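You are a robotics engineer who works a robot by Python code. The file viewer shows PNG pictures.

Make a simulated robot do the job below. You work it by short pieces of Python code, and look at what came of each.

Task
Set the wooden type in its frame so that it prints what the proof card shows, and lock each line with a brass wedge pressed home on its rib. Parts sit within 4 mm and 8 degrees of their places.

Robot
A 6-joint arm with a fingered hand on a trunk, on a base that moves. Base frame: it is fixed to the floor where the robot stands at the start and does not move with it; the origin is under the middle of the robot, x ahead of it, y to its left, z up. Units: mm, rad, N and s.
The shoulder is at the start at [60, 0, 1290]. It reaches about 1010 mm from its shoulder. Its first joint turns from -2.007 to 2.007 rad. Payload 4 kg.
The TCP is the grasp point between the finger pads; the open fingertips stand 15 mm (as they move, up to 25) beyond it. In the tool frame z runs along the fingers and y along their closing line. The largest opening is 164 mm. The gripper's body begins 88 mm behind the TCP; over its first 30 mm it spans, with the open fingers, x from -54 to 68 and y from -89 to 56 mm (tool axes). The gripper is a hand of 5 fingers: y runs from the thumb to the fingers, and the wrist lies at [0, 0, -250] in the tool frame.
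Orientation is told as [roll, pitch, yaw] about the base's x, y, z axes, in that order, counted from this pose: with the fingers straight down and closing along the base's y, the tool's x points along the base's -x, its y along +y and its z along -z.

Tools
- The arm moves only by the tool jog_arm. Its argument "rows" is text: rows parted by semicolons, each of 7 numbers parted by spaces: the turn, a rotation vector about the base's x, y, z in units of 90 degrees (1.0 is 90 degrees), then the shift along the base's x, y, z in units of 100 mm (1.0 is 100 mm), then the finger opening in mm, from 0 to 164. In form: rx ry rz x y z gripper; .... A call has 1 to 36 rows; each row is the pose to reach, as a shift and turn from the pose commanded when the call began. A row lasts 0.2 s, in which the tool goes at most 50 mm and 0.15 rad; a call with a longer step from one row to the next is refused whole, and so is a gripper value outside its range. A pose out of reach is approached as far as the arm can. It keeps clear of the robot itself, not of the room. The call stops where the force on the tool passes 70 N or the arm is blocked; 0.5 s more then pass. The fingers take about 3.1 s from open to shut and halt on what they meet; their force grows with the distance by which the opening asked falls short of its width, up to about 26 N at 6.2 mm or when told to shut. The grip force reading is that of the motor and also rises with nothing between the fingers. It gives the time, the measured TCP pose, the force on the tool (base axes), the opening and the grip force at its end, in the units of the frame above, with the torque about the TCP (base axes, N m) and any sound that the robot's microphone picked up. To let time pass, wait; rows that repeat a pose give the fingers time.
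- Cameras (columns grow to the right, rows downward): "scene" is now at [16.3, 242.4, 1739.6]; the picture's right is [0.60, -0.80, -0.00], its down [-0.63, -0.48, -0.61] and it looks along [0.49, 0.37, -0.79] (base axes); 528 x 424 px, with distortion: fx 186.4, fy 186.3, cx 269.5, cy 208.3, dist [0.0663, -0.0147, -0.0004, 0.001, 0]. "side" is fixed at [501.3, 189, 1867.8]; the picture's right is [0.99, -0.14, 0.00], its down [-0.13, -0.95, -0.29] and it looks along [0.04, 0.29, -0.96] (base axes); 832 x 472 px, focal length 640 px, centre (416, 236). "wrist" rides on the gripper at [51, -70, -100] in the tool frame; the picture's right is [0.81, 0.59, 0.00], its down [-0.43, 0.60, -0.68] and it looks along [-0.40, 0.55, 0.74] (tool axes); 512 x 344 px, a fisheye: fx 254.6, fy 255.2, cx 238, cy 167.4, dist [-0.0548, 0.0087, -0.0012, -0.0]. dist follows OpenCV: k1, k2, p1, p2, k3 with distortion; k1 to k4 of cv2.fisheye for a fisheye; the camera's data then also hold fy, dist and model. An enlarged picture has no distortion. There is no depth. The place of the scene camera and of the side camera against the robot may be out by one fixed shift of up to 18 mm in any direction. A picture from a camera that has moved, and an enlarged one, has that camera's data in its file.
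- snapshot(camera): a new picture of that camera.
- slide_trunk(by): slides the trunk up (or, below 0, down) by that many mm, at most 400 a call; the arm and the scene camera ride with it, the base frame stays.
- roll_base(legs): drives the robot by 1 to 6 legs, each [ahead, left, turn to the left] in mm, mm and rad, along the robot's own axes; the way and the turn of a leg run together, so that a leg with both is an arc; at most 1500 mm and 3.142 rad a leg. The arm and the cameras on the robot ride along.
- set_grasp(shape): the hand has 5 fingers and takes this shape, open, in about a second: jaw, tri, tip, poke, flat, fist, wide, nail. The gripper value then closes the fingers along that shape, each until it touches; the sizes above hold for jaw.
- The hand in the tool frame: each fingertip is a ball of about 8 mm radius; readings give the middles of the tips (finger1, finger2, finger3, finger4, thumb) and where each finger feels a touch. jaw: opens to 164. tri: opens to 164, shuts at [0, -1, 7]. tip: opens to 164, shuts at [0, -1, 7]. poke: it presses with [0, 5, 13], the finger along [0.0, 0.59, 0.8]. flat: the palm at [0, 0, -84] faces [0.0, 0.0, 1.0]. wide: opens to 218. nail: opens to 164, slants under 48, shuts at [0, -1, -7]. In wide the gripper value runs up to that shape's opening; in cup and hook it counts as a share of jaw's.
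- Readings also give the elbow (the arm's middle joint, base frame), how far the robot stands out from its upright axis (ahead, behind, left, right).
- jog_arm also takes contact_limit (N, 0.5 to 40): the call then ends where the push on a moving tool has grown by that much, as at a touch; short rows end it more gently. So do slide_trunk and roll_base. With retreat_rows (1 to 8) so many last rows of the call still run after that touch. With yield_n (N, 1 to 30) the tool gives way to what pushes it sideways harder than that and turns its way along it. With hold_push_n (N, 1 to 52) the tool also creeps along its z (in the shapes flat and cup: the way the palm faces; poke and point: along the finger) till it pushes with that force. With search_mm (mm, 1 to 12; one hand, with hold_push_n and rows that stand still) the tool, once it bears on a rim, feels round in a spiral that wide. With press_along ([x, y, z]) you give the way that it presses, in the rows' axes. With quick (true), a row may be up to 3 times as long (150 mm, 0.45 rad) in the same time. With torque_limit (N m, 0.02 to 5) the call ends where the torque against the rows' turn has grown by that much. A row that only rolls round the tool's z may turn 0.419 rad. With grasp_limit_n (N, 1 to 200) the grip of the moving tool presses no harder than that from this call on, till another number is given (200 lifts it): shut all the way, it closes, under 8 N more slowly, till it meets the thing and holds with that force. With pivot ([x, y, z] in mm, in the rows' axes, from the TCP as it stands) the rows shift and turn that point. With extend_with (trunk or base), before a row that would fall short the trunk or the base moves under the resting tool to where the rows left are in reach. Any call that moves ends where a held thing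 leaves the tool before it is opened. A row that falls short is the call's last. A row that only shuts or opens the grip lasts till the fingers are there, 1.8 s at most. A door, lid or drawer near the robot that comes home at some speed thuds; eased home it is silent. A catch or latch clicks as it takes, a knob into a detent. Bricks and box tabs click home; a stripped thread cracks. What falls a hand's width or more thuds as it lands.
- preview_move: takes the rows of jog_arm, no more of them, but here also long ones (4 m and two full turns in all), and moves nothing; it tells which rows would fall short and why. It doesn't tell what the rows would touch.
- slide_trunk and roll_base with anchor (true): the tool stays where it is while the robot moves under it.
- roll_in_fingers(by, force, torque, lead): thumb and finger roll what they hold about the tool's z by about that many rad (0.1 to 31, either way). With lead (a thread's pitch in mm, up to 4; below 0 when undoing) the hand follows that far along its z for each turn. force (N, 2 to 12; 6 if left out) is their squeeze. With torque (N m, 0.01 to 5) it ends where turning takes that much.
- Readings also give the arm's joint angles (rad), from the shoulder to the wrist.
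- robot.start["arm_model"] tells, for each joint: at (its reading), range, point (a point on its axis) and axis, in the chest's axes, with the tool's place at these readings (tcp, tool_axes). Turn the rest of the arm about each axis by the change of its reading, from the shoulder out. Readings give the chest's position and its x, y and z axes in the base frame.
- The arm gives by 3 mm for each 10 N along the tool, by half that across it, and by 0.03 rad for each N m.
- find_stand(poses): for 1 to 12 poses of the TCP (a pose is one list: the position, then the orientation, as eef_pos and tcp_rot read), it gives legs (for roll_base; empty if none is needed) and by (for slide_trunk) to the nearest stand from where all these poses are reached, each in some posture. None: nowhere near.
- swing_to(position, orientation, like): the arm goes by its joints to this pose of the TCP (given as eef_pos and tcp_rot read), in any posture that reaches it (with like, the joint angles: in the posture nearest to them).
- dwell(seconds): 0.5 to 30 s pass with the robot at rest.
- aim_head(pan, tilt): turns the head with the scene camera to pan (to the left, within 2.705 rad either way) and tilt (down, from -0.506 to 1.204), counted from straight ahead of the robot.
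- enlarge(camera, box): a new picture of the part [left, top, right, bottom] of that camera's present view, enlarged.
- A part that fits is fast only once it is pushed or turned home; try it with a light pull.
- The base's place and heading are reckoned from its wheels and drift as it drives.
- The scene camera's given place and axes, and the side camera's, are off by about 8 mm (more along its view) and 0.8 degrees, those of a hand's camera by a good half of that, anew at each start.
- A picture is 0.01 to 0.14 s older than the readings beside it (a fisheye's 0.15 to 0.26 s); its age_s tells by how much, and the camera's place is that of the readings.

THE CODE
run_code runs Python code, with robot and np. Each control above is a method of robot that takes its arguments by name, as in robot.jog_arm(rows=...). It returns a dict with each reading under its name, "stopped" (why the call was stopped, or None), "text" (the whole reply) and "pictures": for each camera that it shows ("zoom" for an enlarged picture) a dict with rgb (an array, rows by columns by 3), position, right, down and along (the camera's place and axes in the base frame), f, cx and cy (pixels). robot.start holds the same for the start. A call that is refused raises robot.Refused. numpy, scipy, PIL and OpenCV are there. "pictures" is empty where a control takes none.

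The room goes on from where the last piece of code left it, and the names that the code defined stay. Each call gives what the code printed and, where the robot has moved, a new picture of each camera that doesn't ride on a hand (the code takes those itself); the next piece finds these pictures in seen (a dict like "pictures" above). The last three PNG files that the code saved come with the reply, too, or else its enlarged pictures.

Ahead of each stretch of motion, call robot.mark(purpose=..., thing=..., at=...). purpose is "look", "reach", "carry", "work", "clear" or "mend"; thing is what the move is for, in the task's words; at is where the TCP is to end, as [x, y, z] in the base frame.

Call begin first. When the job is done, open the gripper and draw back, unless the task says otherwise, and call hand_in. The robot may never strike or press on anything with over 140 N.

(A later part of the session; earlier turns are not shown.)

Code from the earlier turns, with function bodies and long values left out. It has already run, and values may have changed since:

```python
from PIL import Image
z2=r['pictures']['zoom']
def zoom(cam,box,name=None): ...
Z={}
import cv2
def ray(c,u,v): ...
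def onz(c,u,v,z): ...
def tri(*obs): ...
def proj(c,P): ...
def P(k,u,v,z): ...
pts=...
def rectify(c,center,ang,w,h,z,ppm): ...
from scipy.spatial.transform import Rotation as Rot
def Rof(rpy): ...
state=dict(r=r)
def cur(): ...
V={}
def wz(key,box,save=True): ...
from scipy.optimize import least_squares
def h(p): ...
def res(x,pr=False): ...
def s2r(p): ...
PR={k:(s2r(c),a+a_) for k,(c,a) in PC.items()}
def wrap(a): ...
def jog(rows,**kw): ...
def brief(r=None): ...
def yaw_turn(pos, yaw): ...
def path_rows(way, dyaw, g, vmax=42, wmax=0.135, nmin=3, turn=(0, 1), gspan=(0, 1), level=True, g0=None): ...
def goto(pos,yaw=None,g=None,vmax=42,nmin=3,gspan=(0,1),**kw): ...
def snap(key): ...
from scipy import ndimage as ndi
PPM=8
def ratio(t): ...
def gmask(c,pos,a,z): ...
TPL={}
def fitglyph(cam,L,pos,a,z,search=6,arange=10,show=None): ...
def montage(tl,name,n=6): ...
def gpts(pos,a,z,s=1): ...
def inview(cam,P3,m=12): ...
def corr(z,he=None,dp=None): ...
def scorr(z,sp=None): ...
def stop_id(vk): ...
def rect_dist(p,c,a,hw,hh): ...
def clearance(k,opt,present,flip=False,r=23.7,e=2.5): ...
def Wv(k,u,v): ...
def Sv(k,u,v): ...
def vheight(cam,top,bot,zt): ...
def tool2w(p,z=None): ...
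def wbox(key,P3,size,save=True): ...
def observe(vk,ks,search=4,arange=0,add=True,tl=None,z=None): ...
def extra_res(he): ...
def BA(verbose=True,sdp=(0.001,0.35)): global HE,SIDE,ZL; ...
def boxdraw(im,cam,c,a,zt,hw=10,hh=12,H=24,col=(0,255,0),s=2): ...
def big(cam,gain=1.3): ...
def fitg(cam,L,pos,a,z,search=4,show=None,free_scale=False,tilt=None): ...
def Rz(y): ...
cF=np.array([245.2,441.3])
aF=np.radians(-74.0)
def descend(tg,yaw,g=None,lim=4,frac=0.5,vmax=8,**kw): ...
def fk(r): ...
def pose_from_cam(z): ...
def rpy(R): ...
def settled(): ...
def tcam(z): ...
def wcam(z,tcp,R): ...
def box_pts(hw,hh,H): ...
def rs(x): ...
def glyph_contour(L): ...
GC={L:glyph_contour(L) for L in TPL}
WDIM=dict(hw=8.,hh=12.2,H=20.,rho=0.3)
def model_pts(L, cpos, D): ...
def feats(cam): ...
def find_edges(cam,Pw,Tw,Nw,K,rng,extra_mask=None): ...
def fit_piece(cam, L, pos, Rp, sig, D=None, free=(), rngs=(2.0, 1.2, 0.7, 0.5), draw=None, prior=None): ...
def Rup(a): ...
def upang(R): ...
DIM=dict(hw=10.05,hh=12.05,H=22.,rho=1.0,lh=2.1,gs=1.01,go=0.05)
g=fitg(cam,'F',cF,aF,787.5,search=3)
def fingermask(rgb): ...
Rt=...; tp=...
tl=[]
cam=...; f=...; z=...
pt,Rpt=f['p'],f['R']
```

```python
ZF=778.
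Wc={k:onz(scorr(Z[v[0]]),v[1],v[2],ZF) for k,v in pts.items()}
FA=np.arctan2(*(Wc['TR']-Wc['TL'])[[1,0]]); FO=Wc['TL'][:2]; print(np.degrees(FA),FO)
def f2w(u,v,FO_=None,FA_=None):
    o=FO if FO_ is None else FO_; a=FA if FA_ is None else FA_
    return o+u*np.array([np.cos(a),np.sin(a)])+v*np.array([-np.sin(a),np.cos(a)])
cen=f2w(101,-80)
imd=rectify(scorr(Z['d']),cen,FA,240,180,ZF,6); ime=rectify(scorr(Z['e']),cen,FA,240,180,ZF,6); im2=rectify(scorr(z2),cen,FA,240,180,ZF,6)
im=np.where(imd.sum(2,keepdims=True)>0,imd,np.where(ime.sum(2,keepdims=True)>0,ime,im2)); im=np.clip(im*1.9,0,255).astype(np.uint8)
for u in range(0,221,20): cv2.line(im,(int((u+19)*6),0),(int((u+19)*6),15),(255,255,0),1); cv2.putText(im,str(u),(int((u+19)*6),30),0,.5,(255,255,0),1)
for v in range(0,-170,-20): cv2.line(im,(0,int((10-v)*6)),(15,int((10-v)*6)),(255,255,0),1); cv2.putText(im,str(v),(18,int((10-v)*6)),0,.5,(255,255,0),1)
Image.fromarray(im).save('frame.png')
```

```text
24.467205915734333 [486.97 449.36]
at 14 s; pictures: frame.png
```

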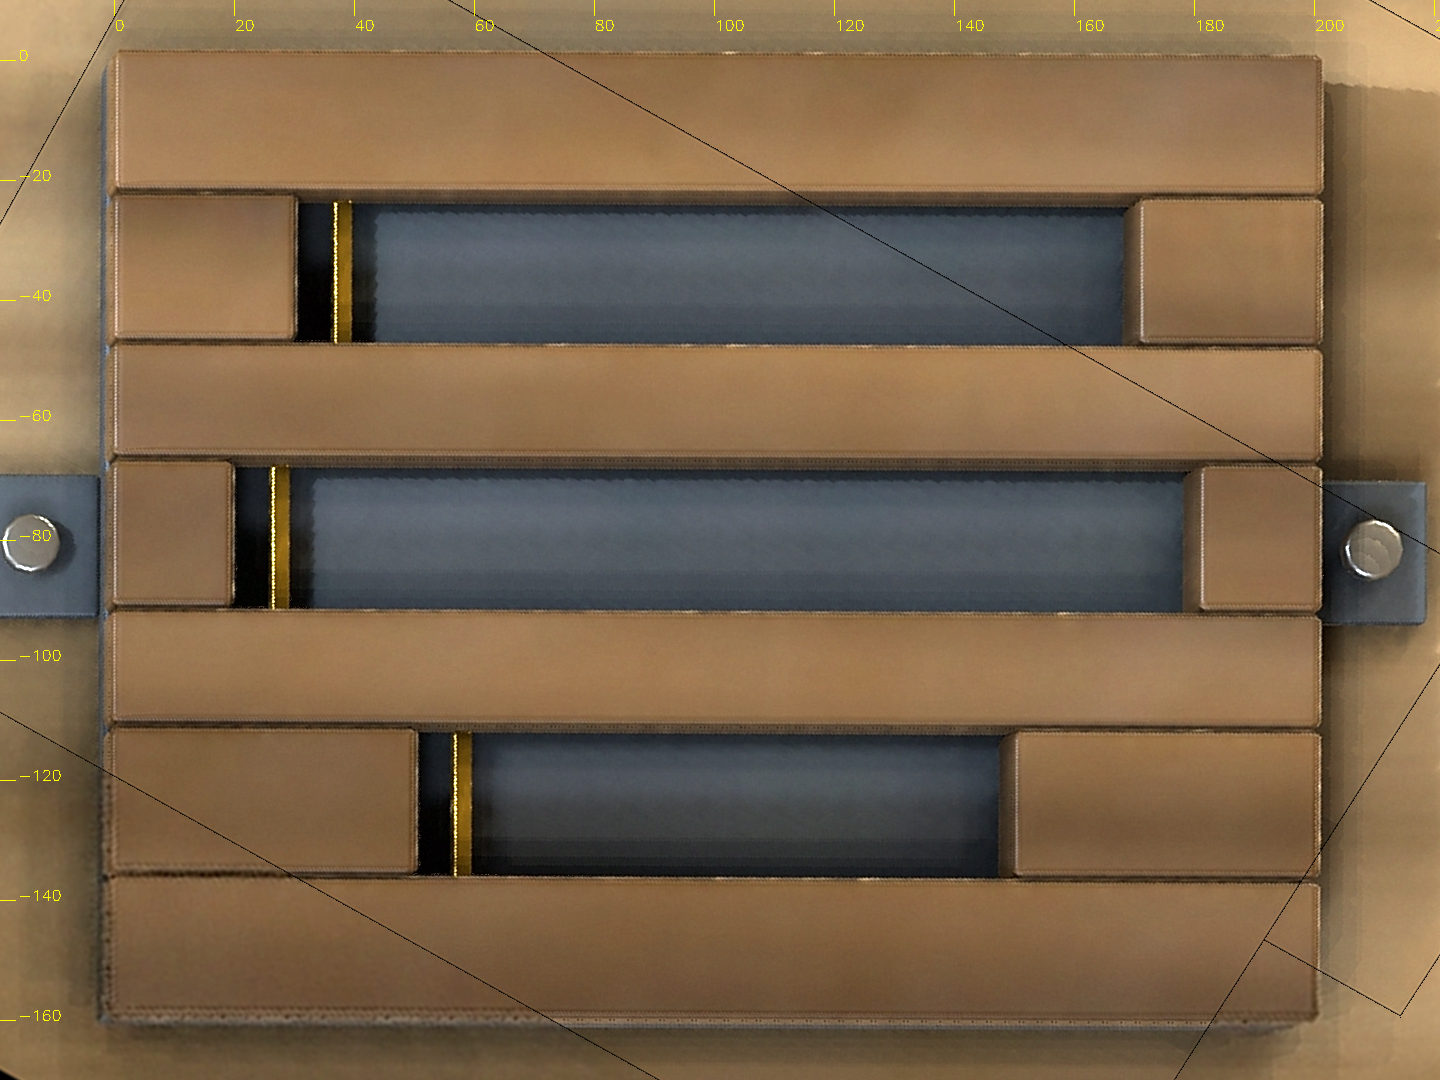

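```python
FC=f2w(100.6,-79.0-0.42); FA=FA-np.radians(0.24); ZF=775.5
ROWV=[44.3,0,-44.3]; HL=[70.1,80.3,49.8]; HWc=12.4
def fw(u,v): return f2w(u,v,FC,FA)
# keep my own account of the commanded pose
CMD=dict(p=np.array([247.8,436.0,788.7]),yaw=np.radians(124.03))
def send(P_,Y_,G_,**kw):
    rows=[(np.array([0,0,y-CMD['yaw']]),np.array(p)-CMD['p'],g) for p,y,g in zip(P_,Y_,G_)]
    r=jog(rows,**kw); CMD['p']=np.array(P_[-1],float); CMD['yaw']=Y_[-1]; return r
def ease(t,a=0.2):
    v=1/(1-a); t=np.clip(t,0,1)
    return np.where(t<a,v*t*t/(2*a),np.where(t>1-a,1-v*(1-t)**2/(2*a),v*(t-a/2)))
def travel(tg,yaw,zc,g=None,lift=(),vmax=44,wmax=0.145,gspan=(0.0,0.5),pre=(),**kw):
    # lift rows, then one arc over the table at height zc, down to tg
    p0=CMD['p'].copy(); y0=CMD['yaw']; tg=np.array(tg,float); d,j=yaw_turn(tg,yaw); d=wrap(yaw-y0)+2*np.pi*round((d-wrap(yaw-y0))/(2*np.pi))
    P_=[p for p,_ in pre]; G_=[q for _,q in pre]; g0=G_[-1] if G_ else state['g']; g=g0 if g is None else g; p0=P_[-1] if P_ else p0
    P_+=[p0+[0,0,l] for l in lift]; G_+=[g0]*len(lift); Y_=[y0]*len(P_); z1=P_[-1][2] if P_ else p0[2]
    for n in range(4,37-len(P_)):
        t=np.arange(n+1)/n; s=ease(t,min(0.35,3/n)); 
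        up=np.clip(t*n/2.5,0,1); dn=np.clip((1-t)*n/3.5,0,1); sm=lambda x:x*x*(3-2*x)
        zz=zc+(z1-zc)*(1-up)**2+(tg[2]-zc)*(1-sm(dn)); Pp=np.c_[p0[:2]+(tg[:2]-p0[:2])*s[:,None],zz]
        if np.linalg.norm(np.diff(Pp,axis=0),axis=1).max()<=vmax and np.abs(np.diff(s*d)).max()<=wmax: break
    gs=np.clip((s-gspan[0])/(gspan[1]-gspan[0]),0,1)
    P_+=list(Pp[1:]); Y_+=list(y0+d*s[1:]); G_+=list(g0+(g-g0)*gs[1:])
    print('rows',len(P_),'turn',round(np.degrees(d)),'J6',round(j,2)); return send(P_,Y_,G_,**kw)
def hand_for(pt,Rpt,xy,aup):
    a0=upang(Rz(0)@Rpt); yaw=aup-a0; return np.array(xy)-(Rz(yaw)@pt)[:2],yaw
xy,yaw=hand_for(pt,Rpt,fw(HL[0]-11.5,ROWV[0]),FA+np.pi/2); print(xy,np.degrees(yaw))
robot.mark(purpose='carry',thing='type F to the top line',at=[*xy,790])
brief(travel([*xy,822],yaw,840,lift=(6,17,30))); print(CMD); settled()
snap('v5'); state['snap']='v5'; wbox('v5p',tool2w(pt+[0,0,14]),120); wz('v5w',[90,10,400,320]);
```

```text
[641.74 489.47] -45.96195724930916
rows 27 turn -170 J6 0.68
t 20.4 pos [643.1, 487.9, 823.0] rot [0.004, -0.004, -0.801] yawdeg -45.89 F [-0.8, -0.6, 0.1] w 19.0 gf 10.3 J6 0.689 stop None
    fingertips: [[88.6, -28.9, 4.9], [8.1, 11.5, 6.1], [-10.4, 12.6, 6.6], [-89.1, -29.3, 5.5], [-0.3, -15.8, 6.5]] | touch: [-, [2.3, 9.0, 6.0], [-7.8, 7.5, 5.3], -, [-2.4, -10.4, 6.5]] | joints allow a turn about the tool's z of: [2.269, -3.665]
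{'p': array([641.74, 489.47, 822.  ]), 'yaw': np.float64(-0.8021874846613213)}
   settled [644.1  487.35 823.4 ] [  4.83  -5.07 -46.01]
at 20 s; pictures: scene, side, v5.png, v5p.png, v5w.png
```

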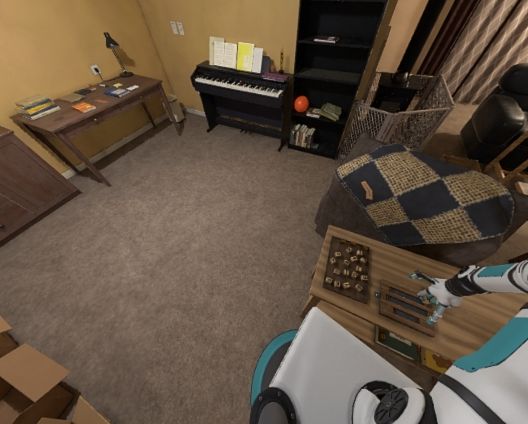

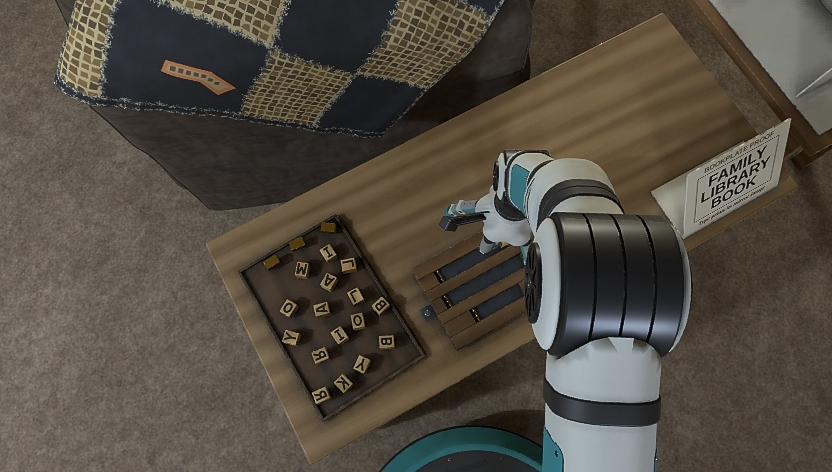

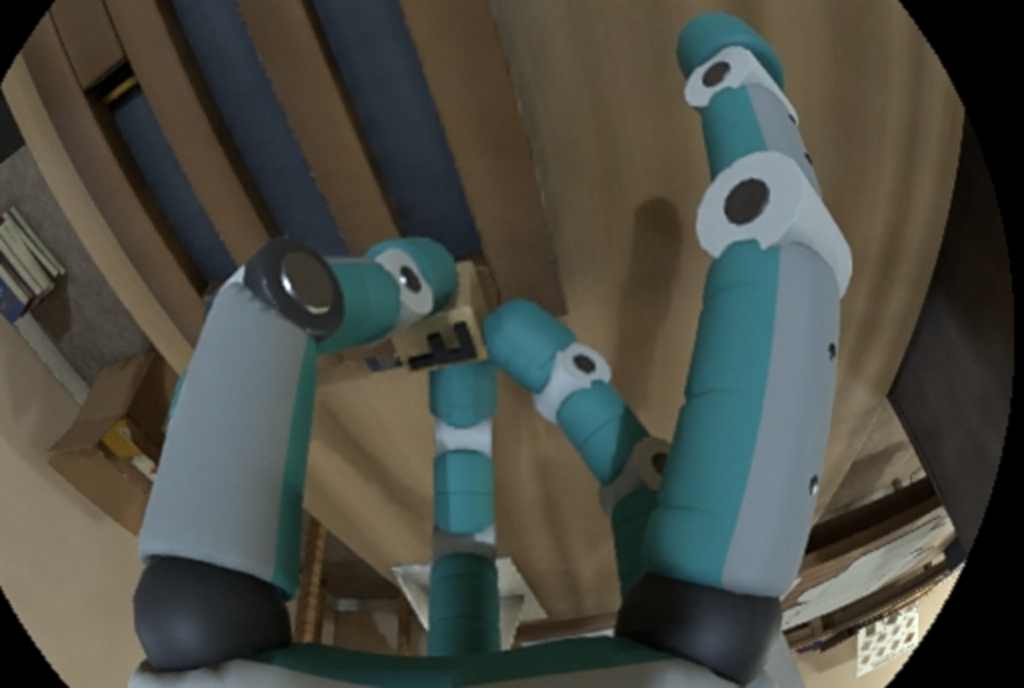

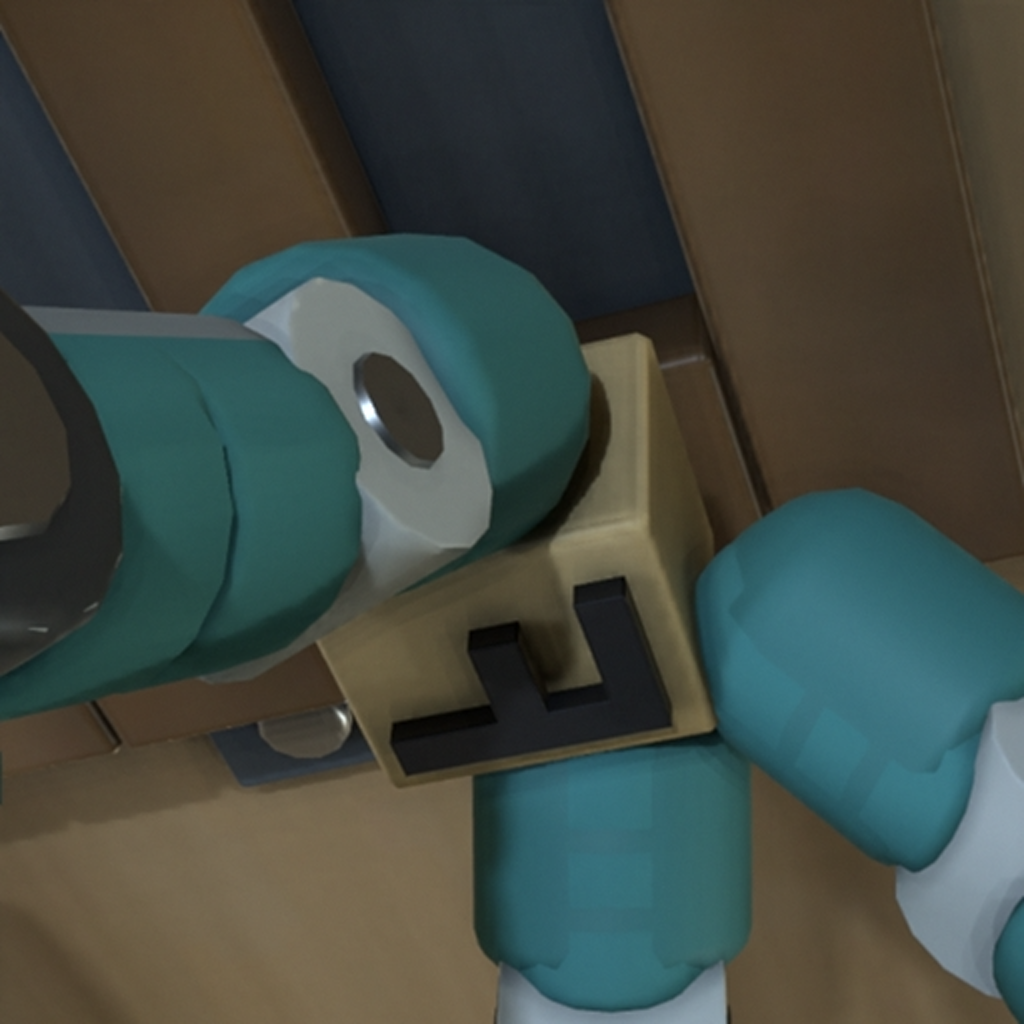

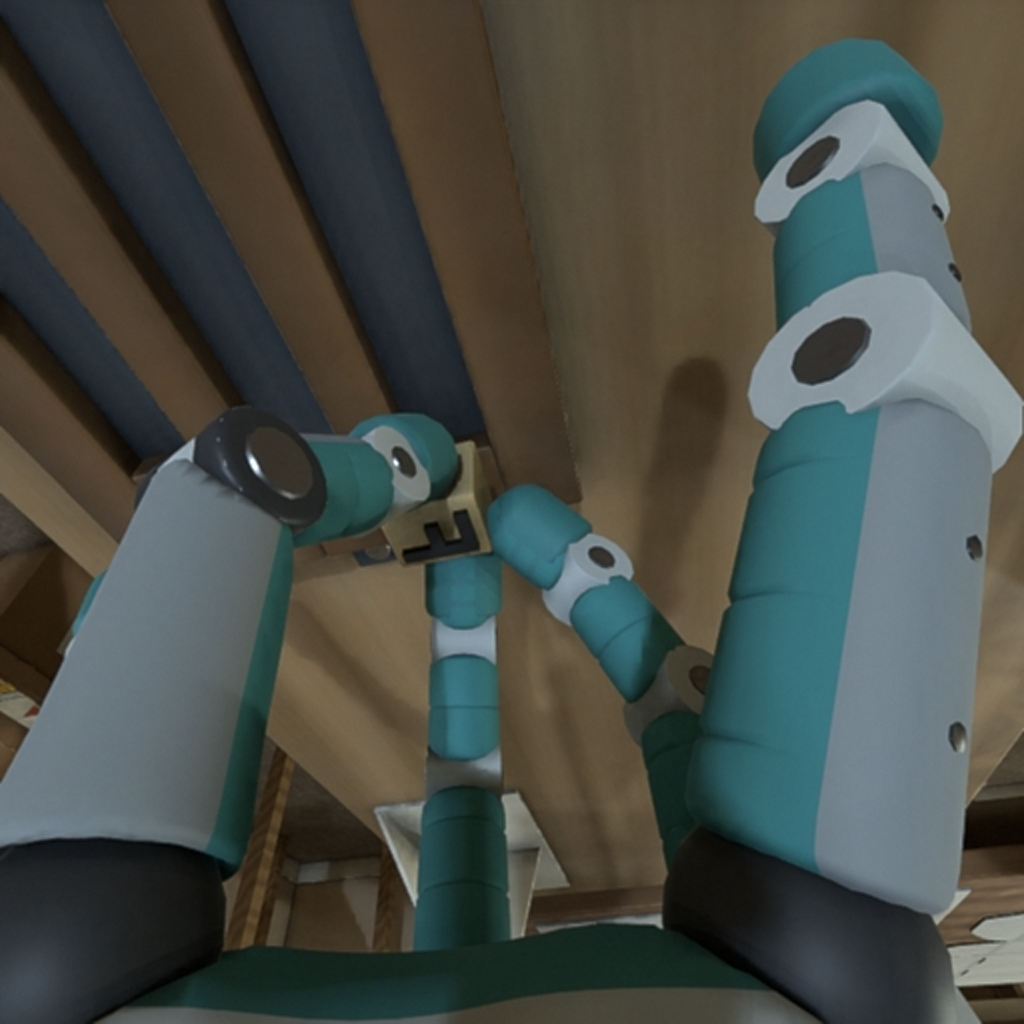

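```python
FD=dict(hwc=12.4,dep=10.,rho=0.8,pitch=44.3,dl=0.)
def frame_pts(cp,D,step=3.0):
    # frame coordinates: u,v about the middle, z=0 on top. Edges between wood and the blue floor.
    Pn=[];Tn=[];Nn=[]; hw,dep,rho=D['hwc'],D['dep'],D['rho']
    for r_ in range(3):
        vc=(1-r_)*D['pitch']; hl=HL[r_]+D['dl']
        walls=[(np.array([0,vc+s*hw,0]),np.array([0,-s,0.]),np.array([1.,0,0]),HL[r_]-2) for s in (1,-1)]+[(np.array([s*hl,vc,0]),np.array([-s,0,0.]),np.array([0,1.,0]),10.4) for s in (1,-1)]
        for c_,nin,t,half in walls:
            vis=(cp-c_)@nin>0
            for q in np.arange(-half,half,step if t[0] else step/2):
                p=c_+t*q
                if vis: p=p-[0,0,dep]; nn=nin
                else:
                    p=p-nin*rho-[0,0,rho]; nn=np.cross(t,p-cp); nn/=np.linalg.norm(nn); nn*=np.sign(nn@nin); p=p+rho*nn
                Pn.append(p);Tn.append(t);Nn.append(nn)
    return np.array(Pn),np.array(Tn),np.array(Nn)
def frame_edges(cam,Pw,Tw,Nw,rng,mask=None):
    t_=cv2.GaussianBlur(cam['rgb'].astype(np.float32),(0,0),0.8); f=(t_[...,2]-t_[...,0])/(t_[...,0]+t_[...,2]+10)
    g=(t_[...,1]-t_[...,0])/(t_[...,0]+t_[...,1]+10)
    dep=(Pw-cam['position'])@cam['along']; front=dep>30
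    uv=proj(cam,Pw); t=proj(cam,Pw+0.2*Tw)-uv; t/=np.linalg.norm(t,axis=1)[:,None]; n=np.c_[-t[:,1],t[:,0]]
    n*=np.sign(((proj(cam,Pw+0.2*Nw)-uv)*n).sum(1))[:,None]
    ppm=cam['f']/np.maximum(dep,30); R_=np.maximum(2.5,rng*ppm); s=np.linspace(-1,1,61)[None]*R_[:,None]
    def at(img,s): return np.mean([ndi.map_coordinates(img,[uv[:,1,None]+n[:,1,None]*s+t[:,1,None]*o,uv[:,0,None]+n[:,0,None]*s+t[:,0,None]*o],order=1,mode='nearest') for o in (-1.5,0,1.5)],0)
    fc=np.clip(f,-0.25,0.2); sc=at(fc,s+0.7)-at(fc,s-0.7); j=sc.argmax(1); sj=s[np.arange(len(j)),j][:,None]
    a,b=at(f,sj-4)[:,0],at(f,sj+4)[:,0]; gb=at(g,sj+4)[:,0]; lum=at(t_[...,2],sj+4)[:,0]
    H_,W_=f.shape; ins=(uv[:,0]>6)&(uv[:,0]<W_-7)&(uv[:,1]>6)&(uv[:,1]<H_-7)&front
    ok=ins&(a<-0.12)&(b>0.03)&(gb<0.2)&(gb<b+0.02)&(lum<125)&(j>0)&(j<60)
    tgt=uv+n*sj
    if mask is not None: ok&=ndi.map_coordinates(mask.astype(np.float32),[tgt[:,1],tgt[:,0]],order=0)==0
    return tgt,n,ok,ppm,ins
def fit_frame(cams,p0,R0_,sig,free=(),rngs=(5,2.5,1.2,0.7),draw=None,masks=None):
    x=np.zeros(6+len(free)); sig=np.array(sig,float); D0=dict(FD); p0=np.array(p0,float)
    def un(x):
        D=dict(D0)
        for i,k in enumerate(free): D[k]=D0[k]+x[6+i]
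        return p0+x[:3],Rot.from_rotvec(x[3:6]).as_matrix()@R0_,D
    for rng in rngs:
        p,R,D=un(x); cp=(cams[0]['position']-p)@R; Pm,Tm,Nm=frame_pts(cp,D); xs=x.copy()
        Jd=[(frame_pts(cp,{**D,k:D[k]+1e-4})[0]-Pm)/1e-4 for k in free]
        E=[frame_edges(c,p+Pm@R.T,Tm@R.T,Nm@R.T,rng,None if masks is None else masks[i]) for i,c in enumerate(cams)]
        def err(x):
            p,R,_=un(x); Pq=p+(Pm+sum(Jd[i]*(x[6+i]-xs[6+i]) for i in range(len(free))))@R.T
            return [(((proj(c,Pq)-e[0])*e[1]).sum(1)/e[3]) for c,e in zip(cams,E)]
        def rs(x):
            out=[]
            for e_,e in zip(err(x),E):
                sc_=max(0.1,rng*0.25); v=e_[e[2]]; out.append(np.sign(v)*sc_*np.sqrt(np.log1p((v/sc_)**2))/(0.15+0.4/e[3][e[2]]))
            return np.concatenate(out+[x[:6]/sig,x[6:]/3])
        o=least_squares(rs,x,x_scale=np.array([1,1,1,.01,.01,.01]+[1]*len(free))); x=o.x
    p,R,D=un(x); ee=err(x); endm=np.abs(Tm[:,1])>0.5
    if draw is not None:
        for c,e,e_ in zip(cams,E,ee):
            im=big(c,1.5); uv=proj(c,p+frame_pts(cp,D)[0]@R.T)*2+.5
            for q,k,i_,v in zip(uv,e[2],e[4],e_):
                if i_: cv2.circle(im,tuple(q.round().astype(int)),3,((0,255,0) if abs(v)<0.3 else (255,0,0)) if k else (120,120,255),-1)
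            draw.append(cv2.resize(im,(700,700),interpolation=cv2.INTER_AREA))
    return dict(p=p,R=R,D=D,n=sum(int((e[2]&(abs(v)<0.3)).sum()) for e,v in zip(E,ee)),nend=sum(int((e[2]&endm&(abs(v)<0.3)).sum()) for e,v in zip(E,ee)),sd=np.sqrt(np.diag(np.linalg.inv(o.jac.T@o.jac))))
wz('v5a',[0,0,170,170],False); wz('v5b',[120,0,290,170],False)
tp,Rt=pose_from_cam(V['v5']); cams=[wcam(V[k],tp,Rt) for k in ('v5p','v5a','v5b')]
RF=Rot.from_euler('z',FA).as_matrix(); tl=[]
ff=fit_frame(cams,[*FC,ZF],RF,[5,5,5,.003,.003,.02],free=('hwc','dep','dl'),draw=tl)
print(ff['p']-[*FC,ZF],np.degrees(Rot.from_matrix(ff['R']@RF.T).as_rotvec()),ff['D'],ff['n'],ff['nend'],ff['sd'])
t2=[]; f=fit_piece(tcam(V['v5p']),'F',pt,Rpt,[2,2,1,.1,.1,.1],draw=t2); print(f['p'],np.degrees(Rot.from_matrix(f['R']@Rpt.T).as_rotvec()),f['inl'])
montage(tl+[cv2.resize(t2[0],(700,700))],'fits.png',2)
```

```text
[-0.98 -2.58  2.5 ] [ 0.02 -0.01 -0.25] {'hwc': np.float64(12.45918788039385), 'dep': np.float64(8.971281407995509), 'rho': 0.8, 'pitch': 44.3, 'dl': np.float64(-0.5699131902632596)} 318 22 [0.12 0.06 0.14 0.   0.   0.   0.05 0.23 0.15]
[-7.6  -1.4   1.04] [ 0.97 -1.91  1.  ] (82, 86, 33, 84)
at 20 s; pictures: fits.png
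```

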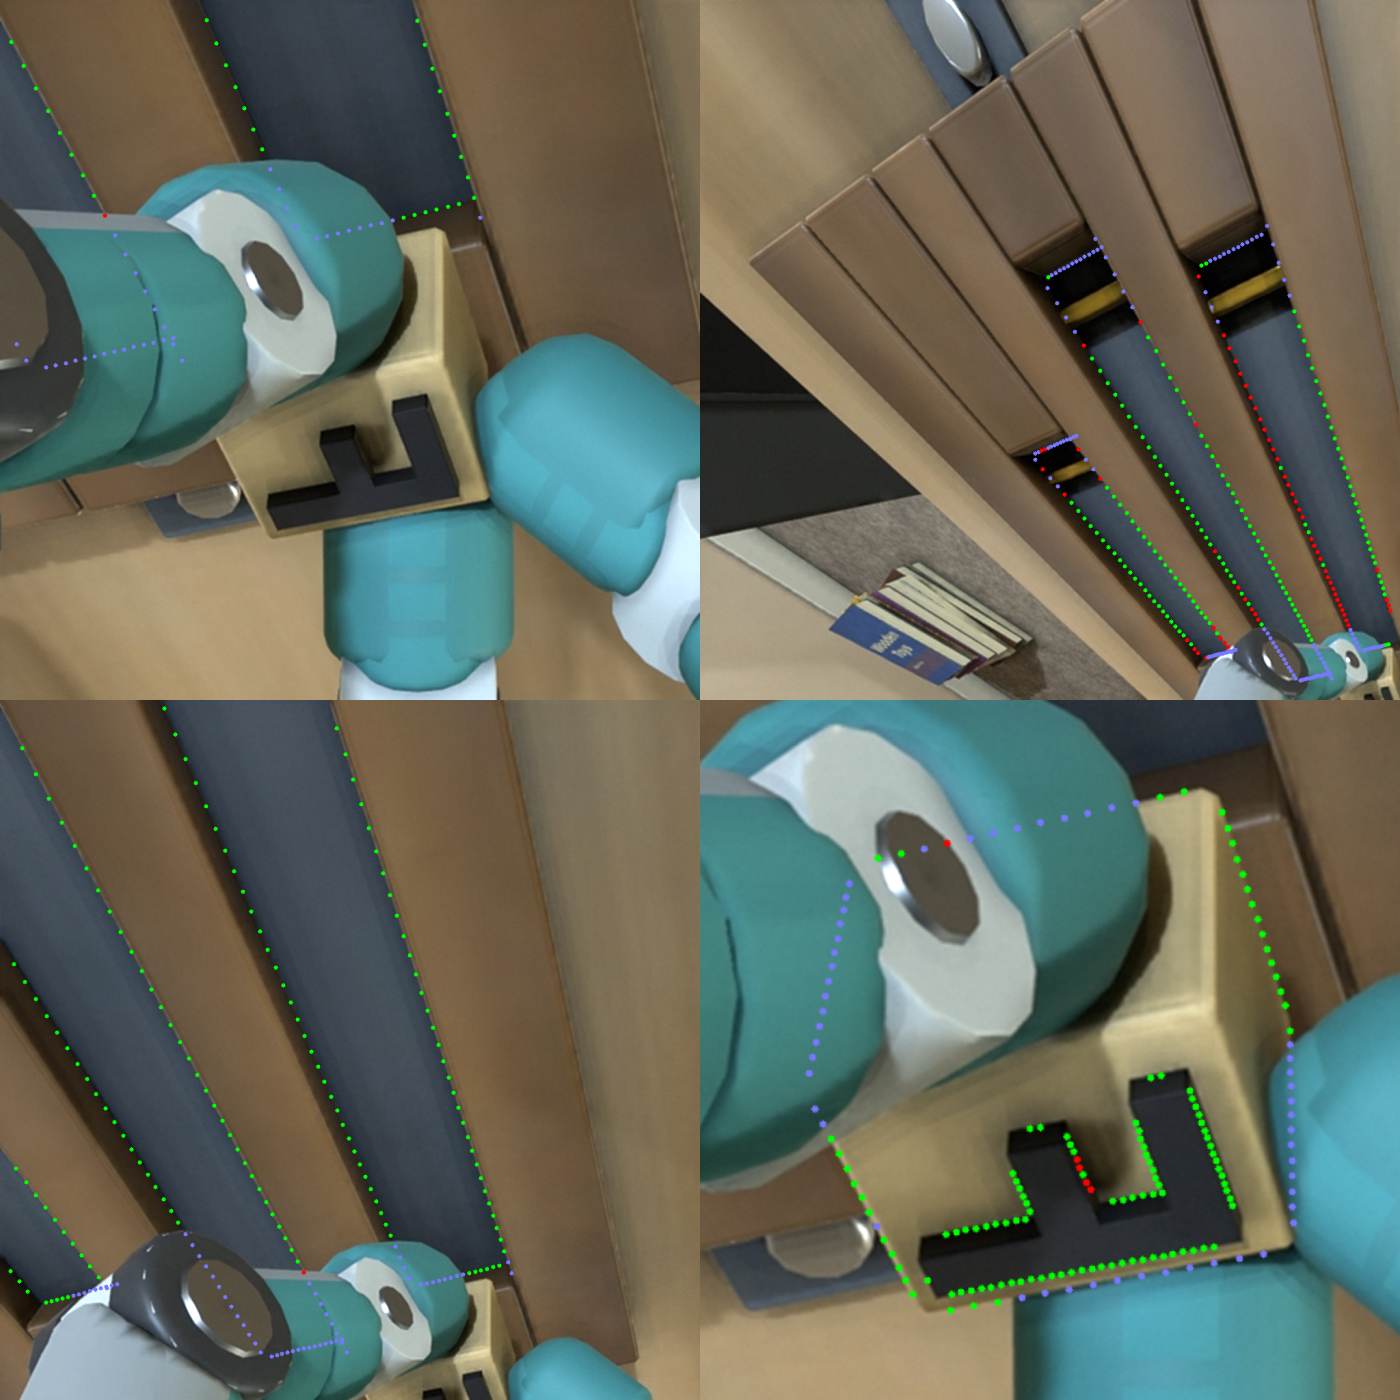

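```python
FD.update(hwc=12.45,dep=9.0)
def relpose(ff,tp,Rt,pt,Rpt,H=22):
    pw=tp+Rt@pt; Rw=Rt@Rpt; top=(pw-ff['p'])@ff['R']; Rr=ff['R'].T@Rw; bot=top+Rr@np.array([0,0,-H])
    return top,bot,wrap(upang(Rr)-np.pi/2),Rr
pt,Rpt=f['p'],f['R']
top,bot,dy_,Rr=relpose(ff,tp,Rt,pt,Rpt); print(top,bot,np.degrees(dy_),Rr[:,2])
def step_for(ff,tp,Rt,pt,Rpt,u,v,zb,H=22,dyaw=True):
    # hand shift and turn that put the middle of the piece's foot at (u,v,zb) of the frame
    top,bot,dy_,Rr=relpose(ff,tp,Rt,pt,Rpt,H); Rn=Rot.from_euler('z',-dy_ if dyaw else 0).as_matrix()@Rt
    bw=tp+Rn@(pt+Rpt@np.array([0,0,-H])); return ff['p']+ff['R']@np.array([u,v,zb])-bw,(-dy_ if dyaw else 0)
def line_to(d,dyaw=0,g=None,n=None,frac=0.6,still=0,vmax=8,**kw):
    d=np.array(d,float); n=n or max(2,int(np.ceil(np.linalg.norm(d)/vmax*1.2))); s=ease(np.arange(1,n+1)/n,0.25); u=np.clip(s/frac,0,1); u=u*(2-u)
    P_=[CMD['p']+[d[0]*a,d[1]*a,d[2]*b] for a,b in zip(u,s)]; Y_=list(CMD['yaw']+dyaw*u); g=state['g'] if g is None else g
    return send(P_+[P_[-1]]*still,Y_+[Y_[-1]]*still,[g]*(n+still),**kw)
d,dyw=step_for(ff,tp,Rt,pt,Rpt,HL[0]-0.5-10-1.5,ROWV[0],3.0); print(d,np.degrees(dyw))
brief(line_to(d,dyw,g=16)); print(CMD)
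def look_frame(L,pt,Rpt,tag,ffp,boxes=([120,0,290,170],[0,0,170,170]),H=22,sigp=(1.5,1.5,.7,.05,.05,.05),free=()):
    snap(tag); state['snap']=tag; wbox(tag+'p',tool2w(pt+[0,0,14]),120,False)
    for i,b in enumerate(boxes): wz(tag+str(i),b,False)
    tp,Rt=pose_from_cam(V[tag]); cams=[wcam(V[k],tp,Rt) for k in [tag+'p']+[tag+str(i) for i in range(len(boxes))]]; tl=[]
    ff=fit_frame(cams,ffp['p'],ffp['R'],[4,4,3,.003,.003,.01],draw=tl,free=free)
    t2=[]; f=fit_piece(tcam(V[tag+'p']),L,pt,Rpt,sigp,draw=t2); montage(tl[:2]+[cv2.resize(t2[0],(700,700))],'fits.png',3)
    top,bot,dy_,Rr=relpose(ff,tp,Rt,f['p'],f['R'],H)
    print('   cam pose',tp,'frame',ff['p'],round(np.degrees(upang(ff['R']))-90,2),ff['n'],ff['nend'],'sd',ff['sd'][:3])
    print('   in hand',f['p'],f['inl'],'| top',top,'foot',bot,'yaw',round(np.degrees(dy_),2),'tilt',np.degrees(Rr[:2,2]))
    return ff,tp,Rt,f['p'],f['R']
ff,tp,Rt,pt,Rpt=look_frame('F',pt,Rpt,'v6',ff)
```

```text
[60.99 43.75 44.35] [60.9  44.18 22.36] -0.8007332589547306 [ 0.   -0.02  1.  ]
[ -2.69  -1.08 -19.36] 0.8007332589547306
t 22.1 pos [638.6, 489.2, 803.4] rot [0.004, -0.005, -0.792] yawdeg -45.38 F [0.2, 0.1, -0.4] w 18.7 gf 9.7 J6 0.689 stop None
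    fingertips: [[88.6, -28.9, 4.9], [8.1, 11.5, 6.1], [-10.4, 12.6, 6.6], [-89.1, -29.3, 5.5], [-0.3, -15.8, 6.5]] | touch: [-, [1.8, 9.2, 5.9], [-8.5, 9.1, 7.0], -, [-2.5, -11.7, 5.9]] | joints allow a turn about the tool's z of: [2.269, -3.665]
{'p': array([639.05, 488.39, 802.64]), 'yaw': np.float64(-0.7882120528623369)}
   cam pose [639.25 486.08 802.41] frame [608.14 415.52 776.85] 24.03 249 3 sd [0.24 0.12 0.15]
   in hand [-7.32 -1.78  0.77] (86, 87, 33, 84) | top [58.02 44.25 24.92] foot [58.04 44.58  2.92] yaw -0.26 tilt [-0.04 -0.85]
at 22 s; pictures: scene, side, v6.png
```

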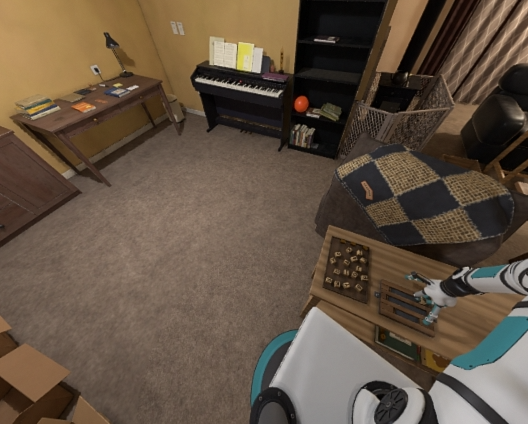

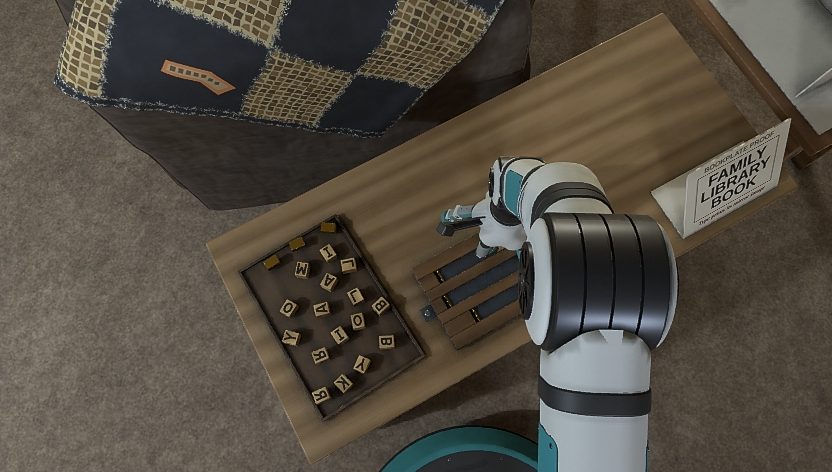

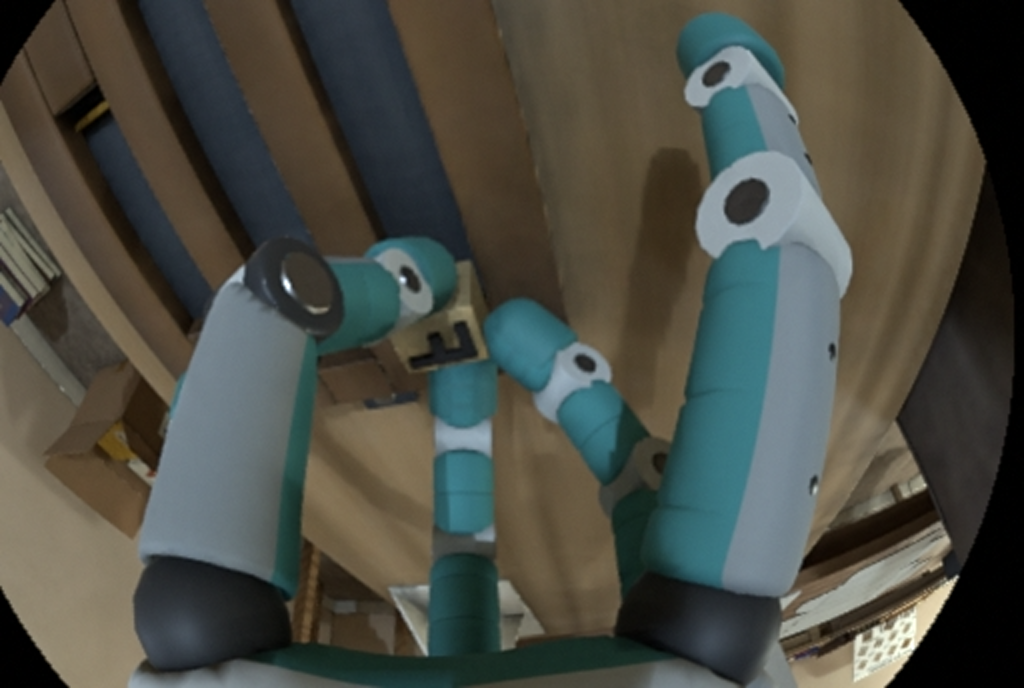

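```python
def fvec(ff,u,v,z): return ff['R']@np.array([u,v,z])
def insert(ff,steps,dyaw=0,lim=5,g=None):
    P_=[CMD['p']+fvec(ff,*s) for s in steps]; g=state['g'] if g is None else g
    return send(P_,[CMD['yaw']+dyaw]*len(P_),[g]*len(P_),contact_limit=lim)
r=insert(ff,[(0,-.2,-2),(0,-.2,-5.5),(0.5,-.2,-8.8),(1.9,-.2,-10.4)],dyaw=np.radians(0.2)); brief(r)
ff,tp,Rt,pt,Rpt=look_frame('F',pt,Rpt,'v7',ff)
Image.fromarray(big(V['v7p'])).save('a.png'); Image.open('fits.png').save('b.png')
```

```text
t 23.4 pos [640.5, 487.9, 792.8] rot [0.001, 0.003, -0.784] yawdeg -44.92 F [-0.6, -0.6, 4.3] w 18.7 gf 9.9 J6 0.663 stop None
    fingertips: [[88.6, -28.9, 4.9], [8.5, 11.4, 6.2], [-10.4, 12.6, 6.6], [-89.1, -29.3, 5.5], [-0.1, -16.7, 5.7]] | touch: [-, [3.1, 9.3, 6.8], [-6.8, 9.2, 7.9], -, [-2.2, -11.1, 5.8]] | joints allow a turn about the tool's z of: [2.269, -3.665]
   cam pose [639.55 487.56 793.52] frame [608.12 416.26 777.8 ] 24.15 229 13 sd [0.23 0.09 0.14]
   in hand [-7.37 -2.07  0.82] (86, 87, 31, 84) | top [58.54 44.57 14.83] foot [58.9  44.1  -7.16] yaw -0.29 tilt [-0.93  1.22]
at 23 s; pictures: scene, side, v7.png, a.png
```

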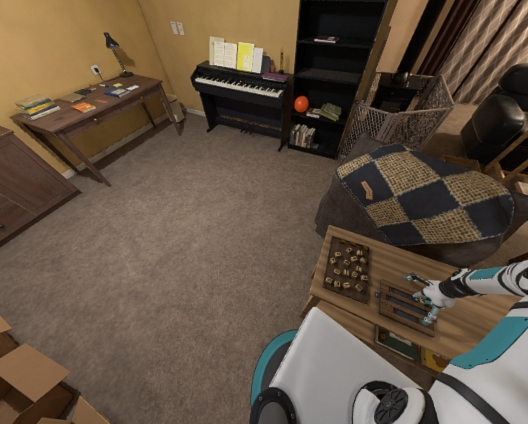

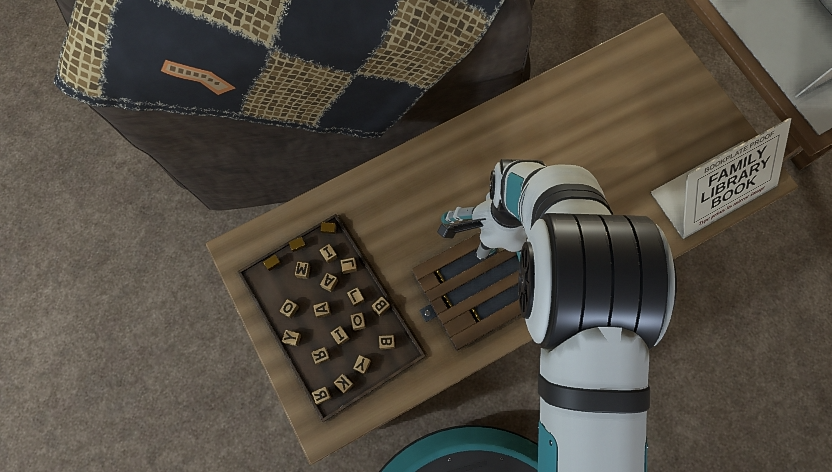

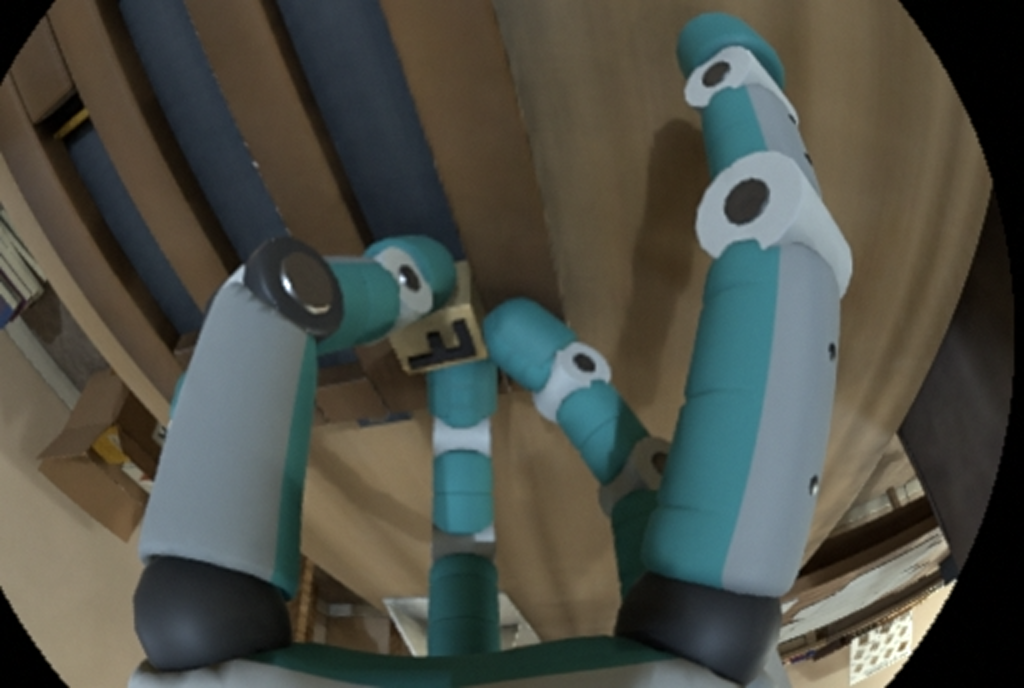

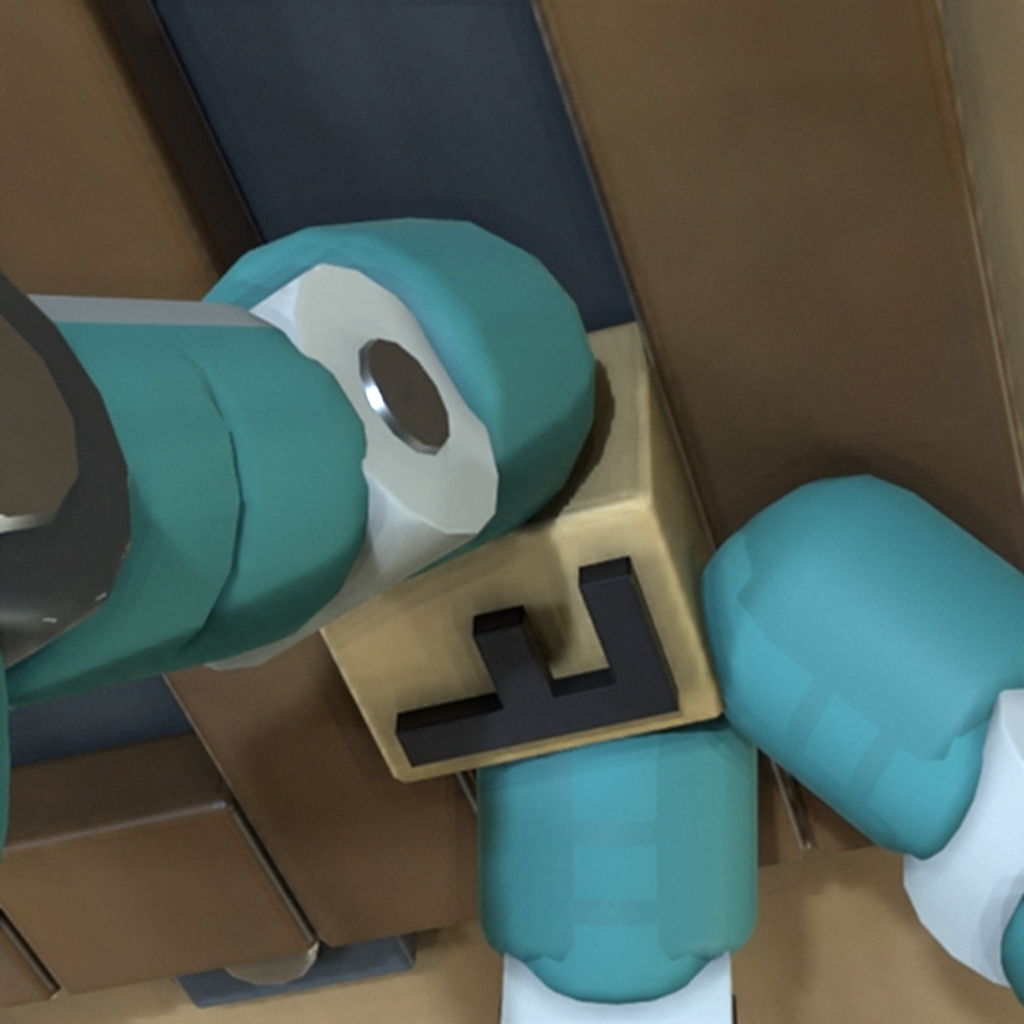

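```python
print(state['r']['wrist_torque'])
TOFF=np.array([2.2,-0.1])
def grip_geom(k,opt='A',flip=False,e=0.):
    c,a=PR[k]; a=a+(np.pi if flip else 0); ex=np.array([np.sin(a),-np.cos(a)])
    yaw=a-np.pi/2+np.radians({'A':18,'B':162,'S':0,'T':180}[opt]); return c-((5.9-e) if opt in 'AB' else 0)*ex,yaw
present=[k for k in PR if k!='F']
def clear_all(k,hc,yaw,present,r=22.5):
    out=[]
    for ang,rs_,rad in [(-90,(r,r+3),8.5),(54,(r,r+3),8.5),(126,(r,r+3),8.5),(-18,(93,103,113),9),(198,(93,103,113),9)]:
        dv=np.array([np.cos(yaw+np.radians(ang)),np.sin(yaw+np.radians(ang))])
        m=min([(min(rect_dist(hc+dv*s,*PR[j],8 if j[0]=='W' else 10,12) for s in rs_)-rad,j) for j in present if j!=k] or [(99,'')]); out.append((round(float(m[0]),1),m[1]))
    return out
for k in ('A1','A2'):
    for opt in 'ABST': print(k,opt,clear_all(k,*grip_geom(k,opt),present))
```

```text
[0.01, 0.01, 0.02]
A1 A [(4.5, 'L1'), (11.8, 'A2'), (8.6, 'L2'), (-6.3, 'W1'), (28.6, 'B1')]
A1 B [(11.8, 'A2'), (9.4, 'L1'), (4.5, 'L1'), (-5.4, 'O2'), (-6.3, 'W1')]
A1 S [(2.2, 'L1'), (17.1, 'M'), (4.8, 'A2'), (-14.9, 'W2'), (2.1, 'B1')]
A1 T [(9.5, 'A2'), (-1.7, 'L1'), (2.6, 'I1'), (-6.6, 'O2'), (-4.3, 'W1')]
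A2 A [(18.6, 'L2'), (16.1, 'O1'), (15.1, 'I2'), (-9.0, 'M'), (1.6, 'B2')]
A2 B [(16.1, 'O1'), (1.9, 'I2'), (18.6, 'L2'), (10.9, 'R1'), (-9.0, 'M')]
A2 S [(17.7, 'L2'), (10.7, 'O1'), (20.5, 'Y1'), (-14.3, 'I1'), (-15.6, 'Y2')]
A2 T [(16.8, 'O1'), (11.6, 'I2'), (6.9, 'A1'), (-3.6, 'R1'), (-2.7, 'M')]
at 23 s; pictures: none, as the robot has not moved
```

```python
robot.mark(purpose='clear',thing='type F',at=(CMD['p']+[0,0,35]).tolist())
p=CMD['p'].copy(); y=CMD['yaw']
r=send([p,p+[0,0,6],p+[0,0,20],p+[0,0,35]],[y]*4,[32,32,32,32]); brief(r)
snap('v8'); state['snap']='v8'; wbox('v8p',[*fw(59,44.3),785],100);
```

```text
t 25.4 pos [641.3, 488.2, 828.3] rot [0.001, 0.003, -0.784] yawdeg -44.92 F [0.0, -0.8, 0.6] w 32.5 gf 0.1 J6 0.661 stop None
    fingertips: [[108.0, -35.3, -6.8], [15.2, 19.6, 7.4], [-15.1, 20.5, 7.4], [-113.4, -36.6, -10.7], [0.3, -24.1, 6.2]] | joints allow a turn about the tool's z of: [2.269, -3.665]
at 25 s; pictures: scene, side, v8.png, v8p.png
```

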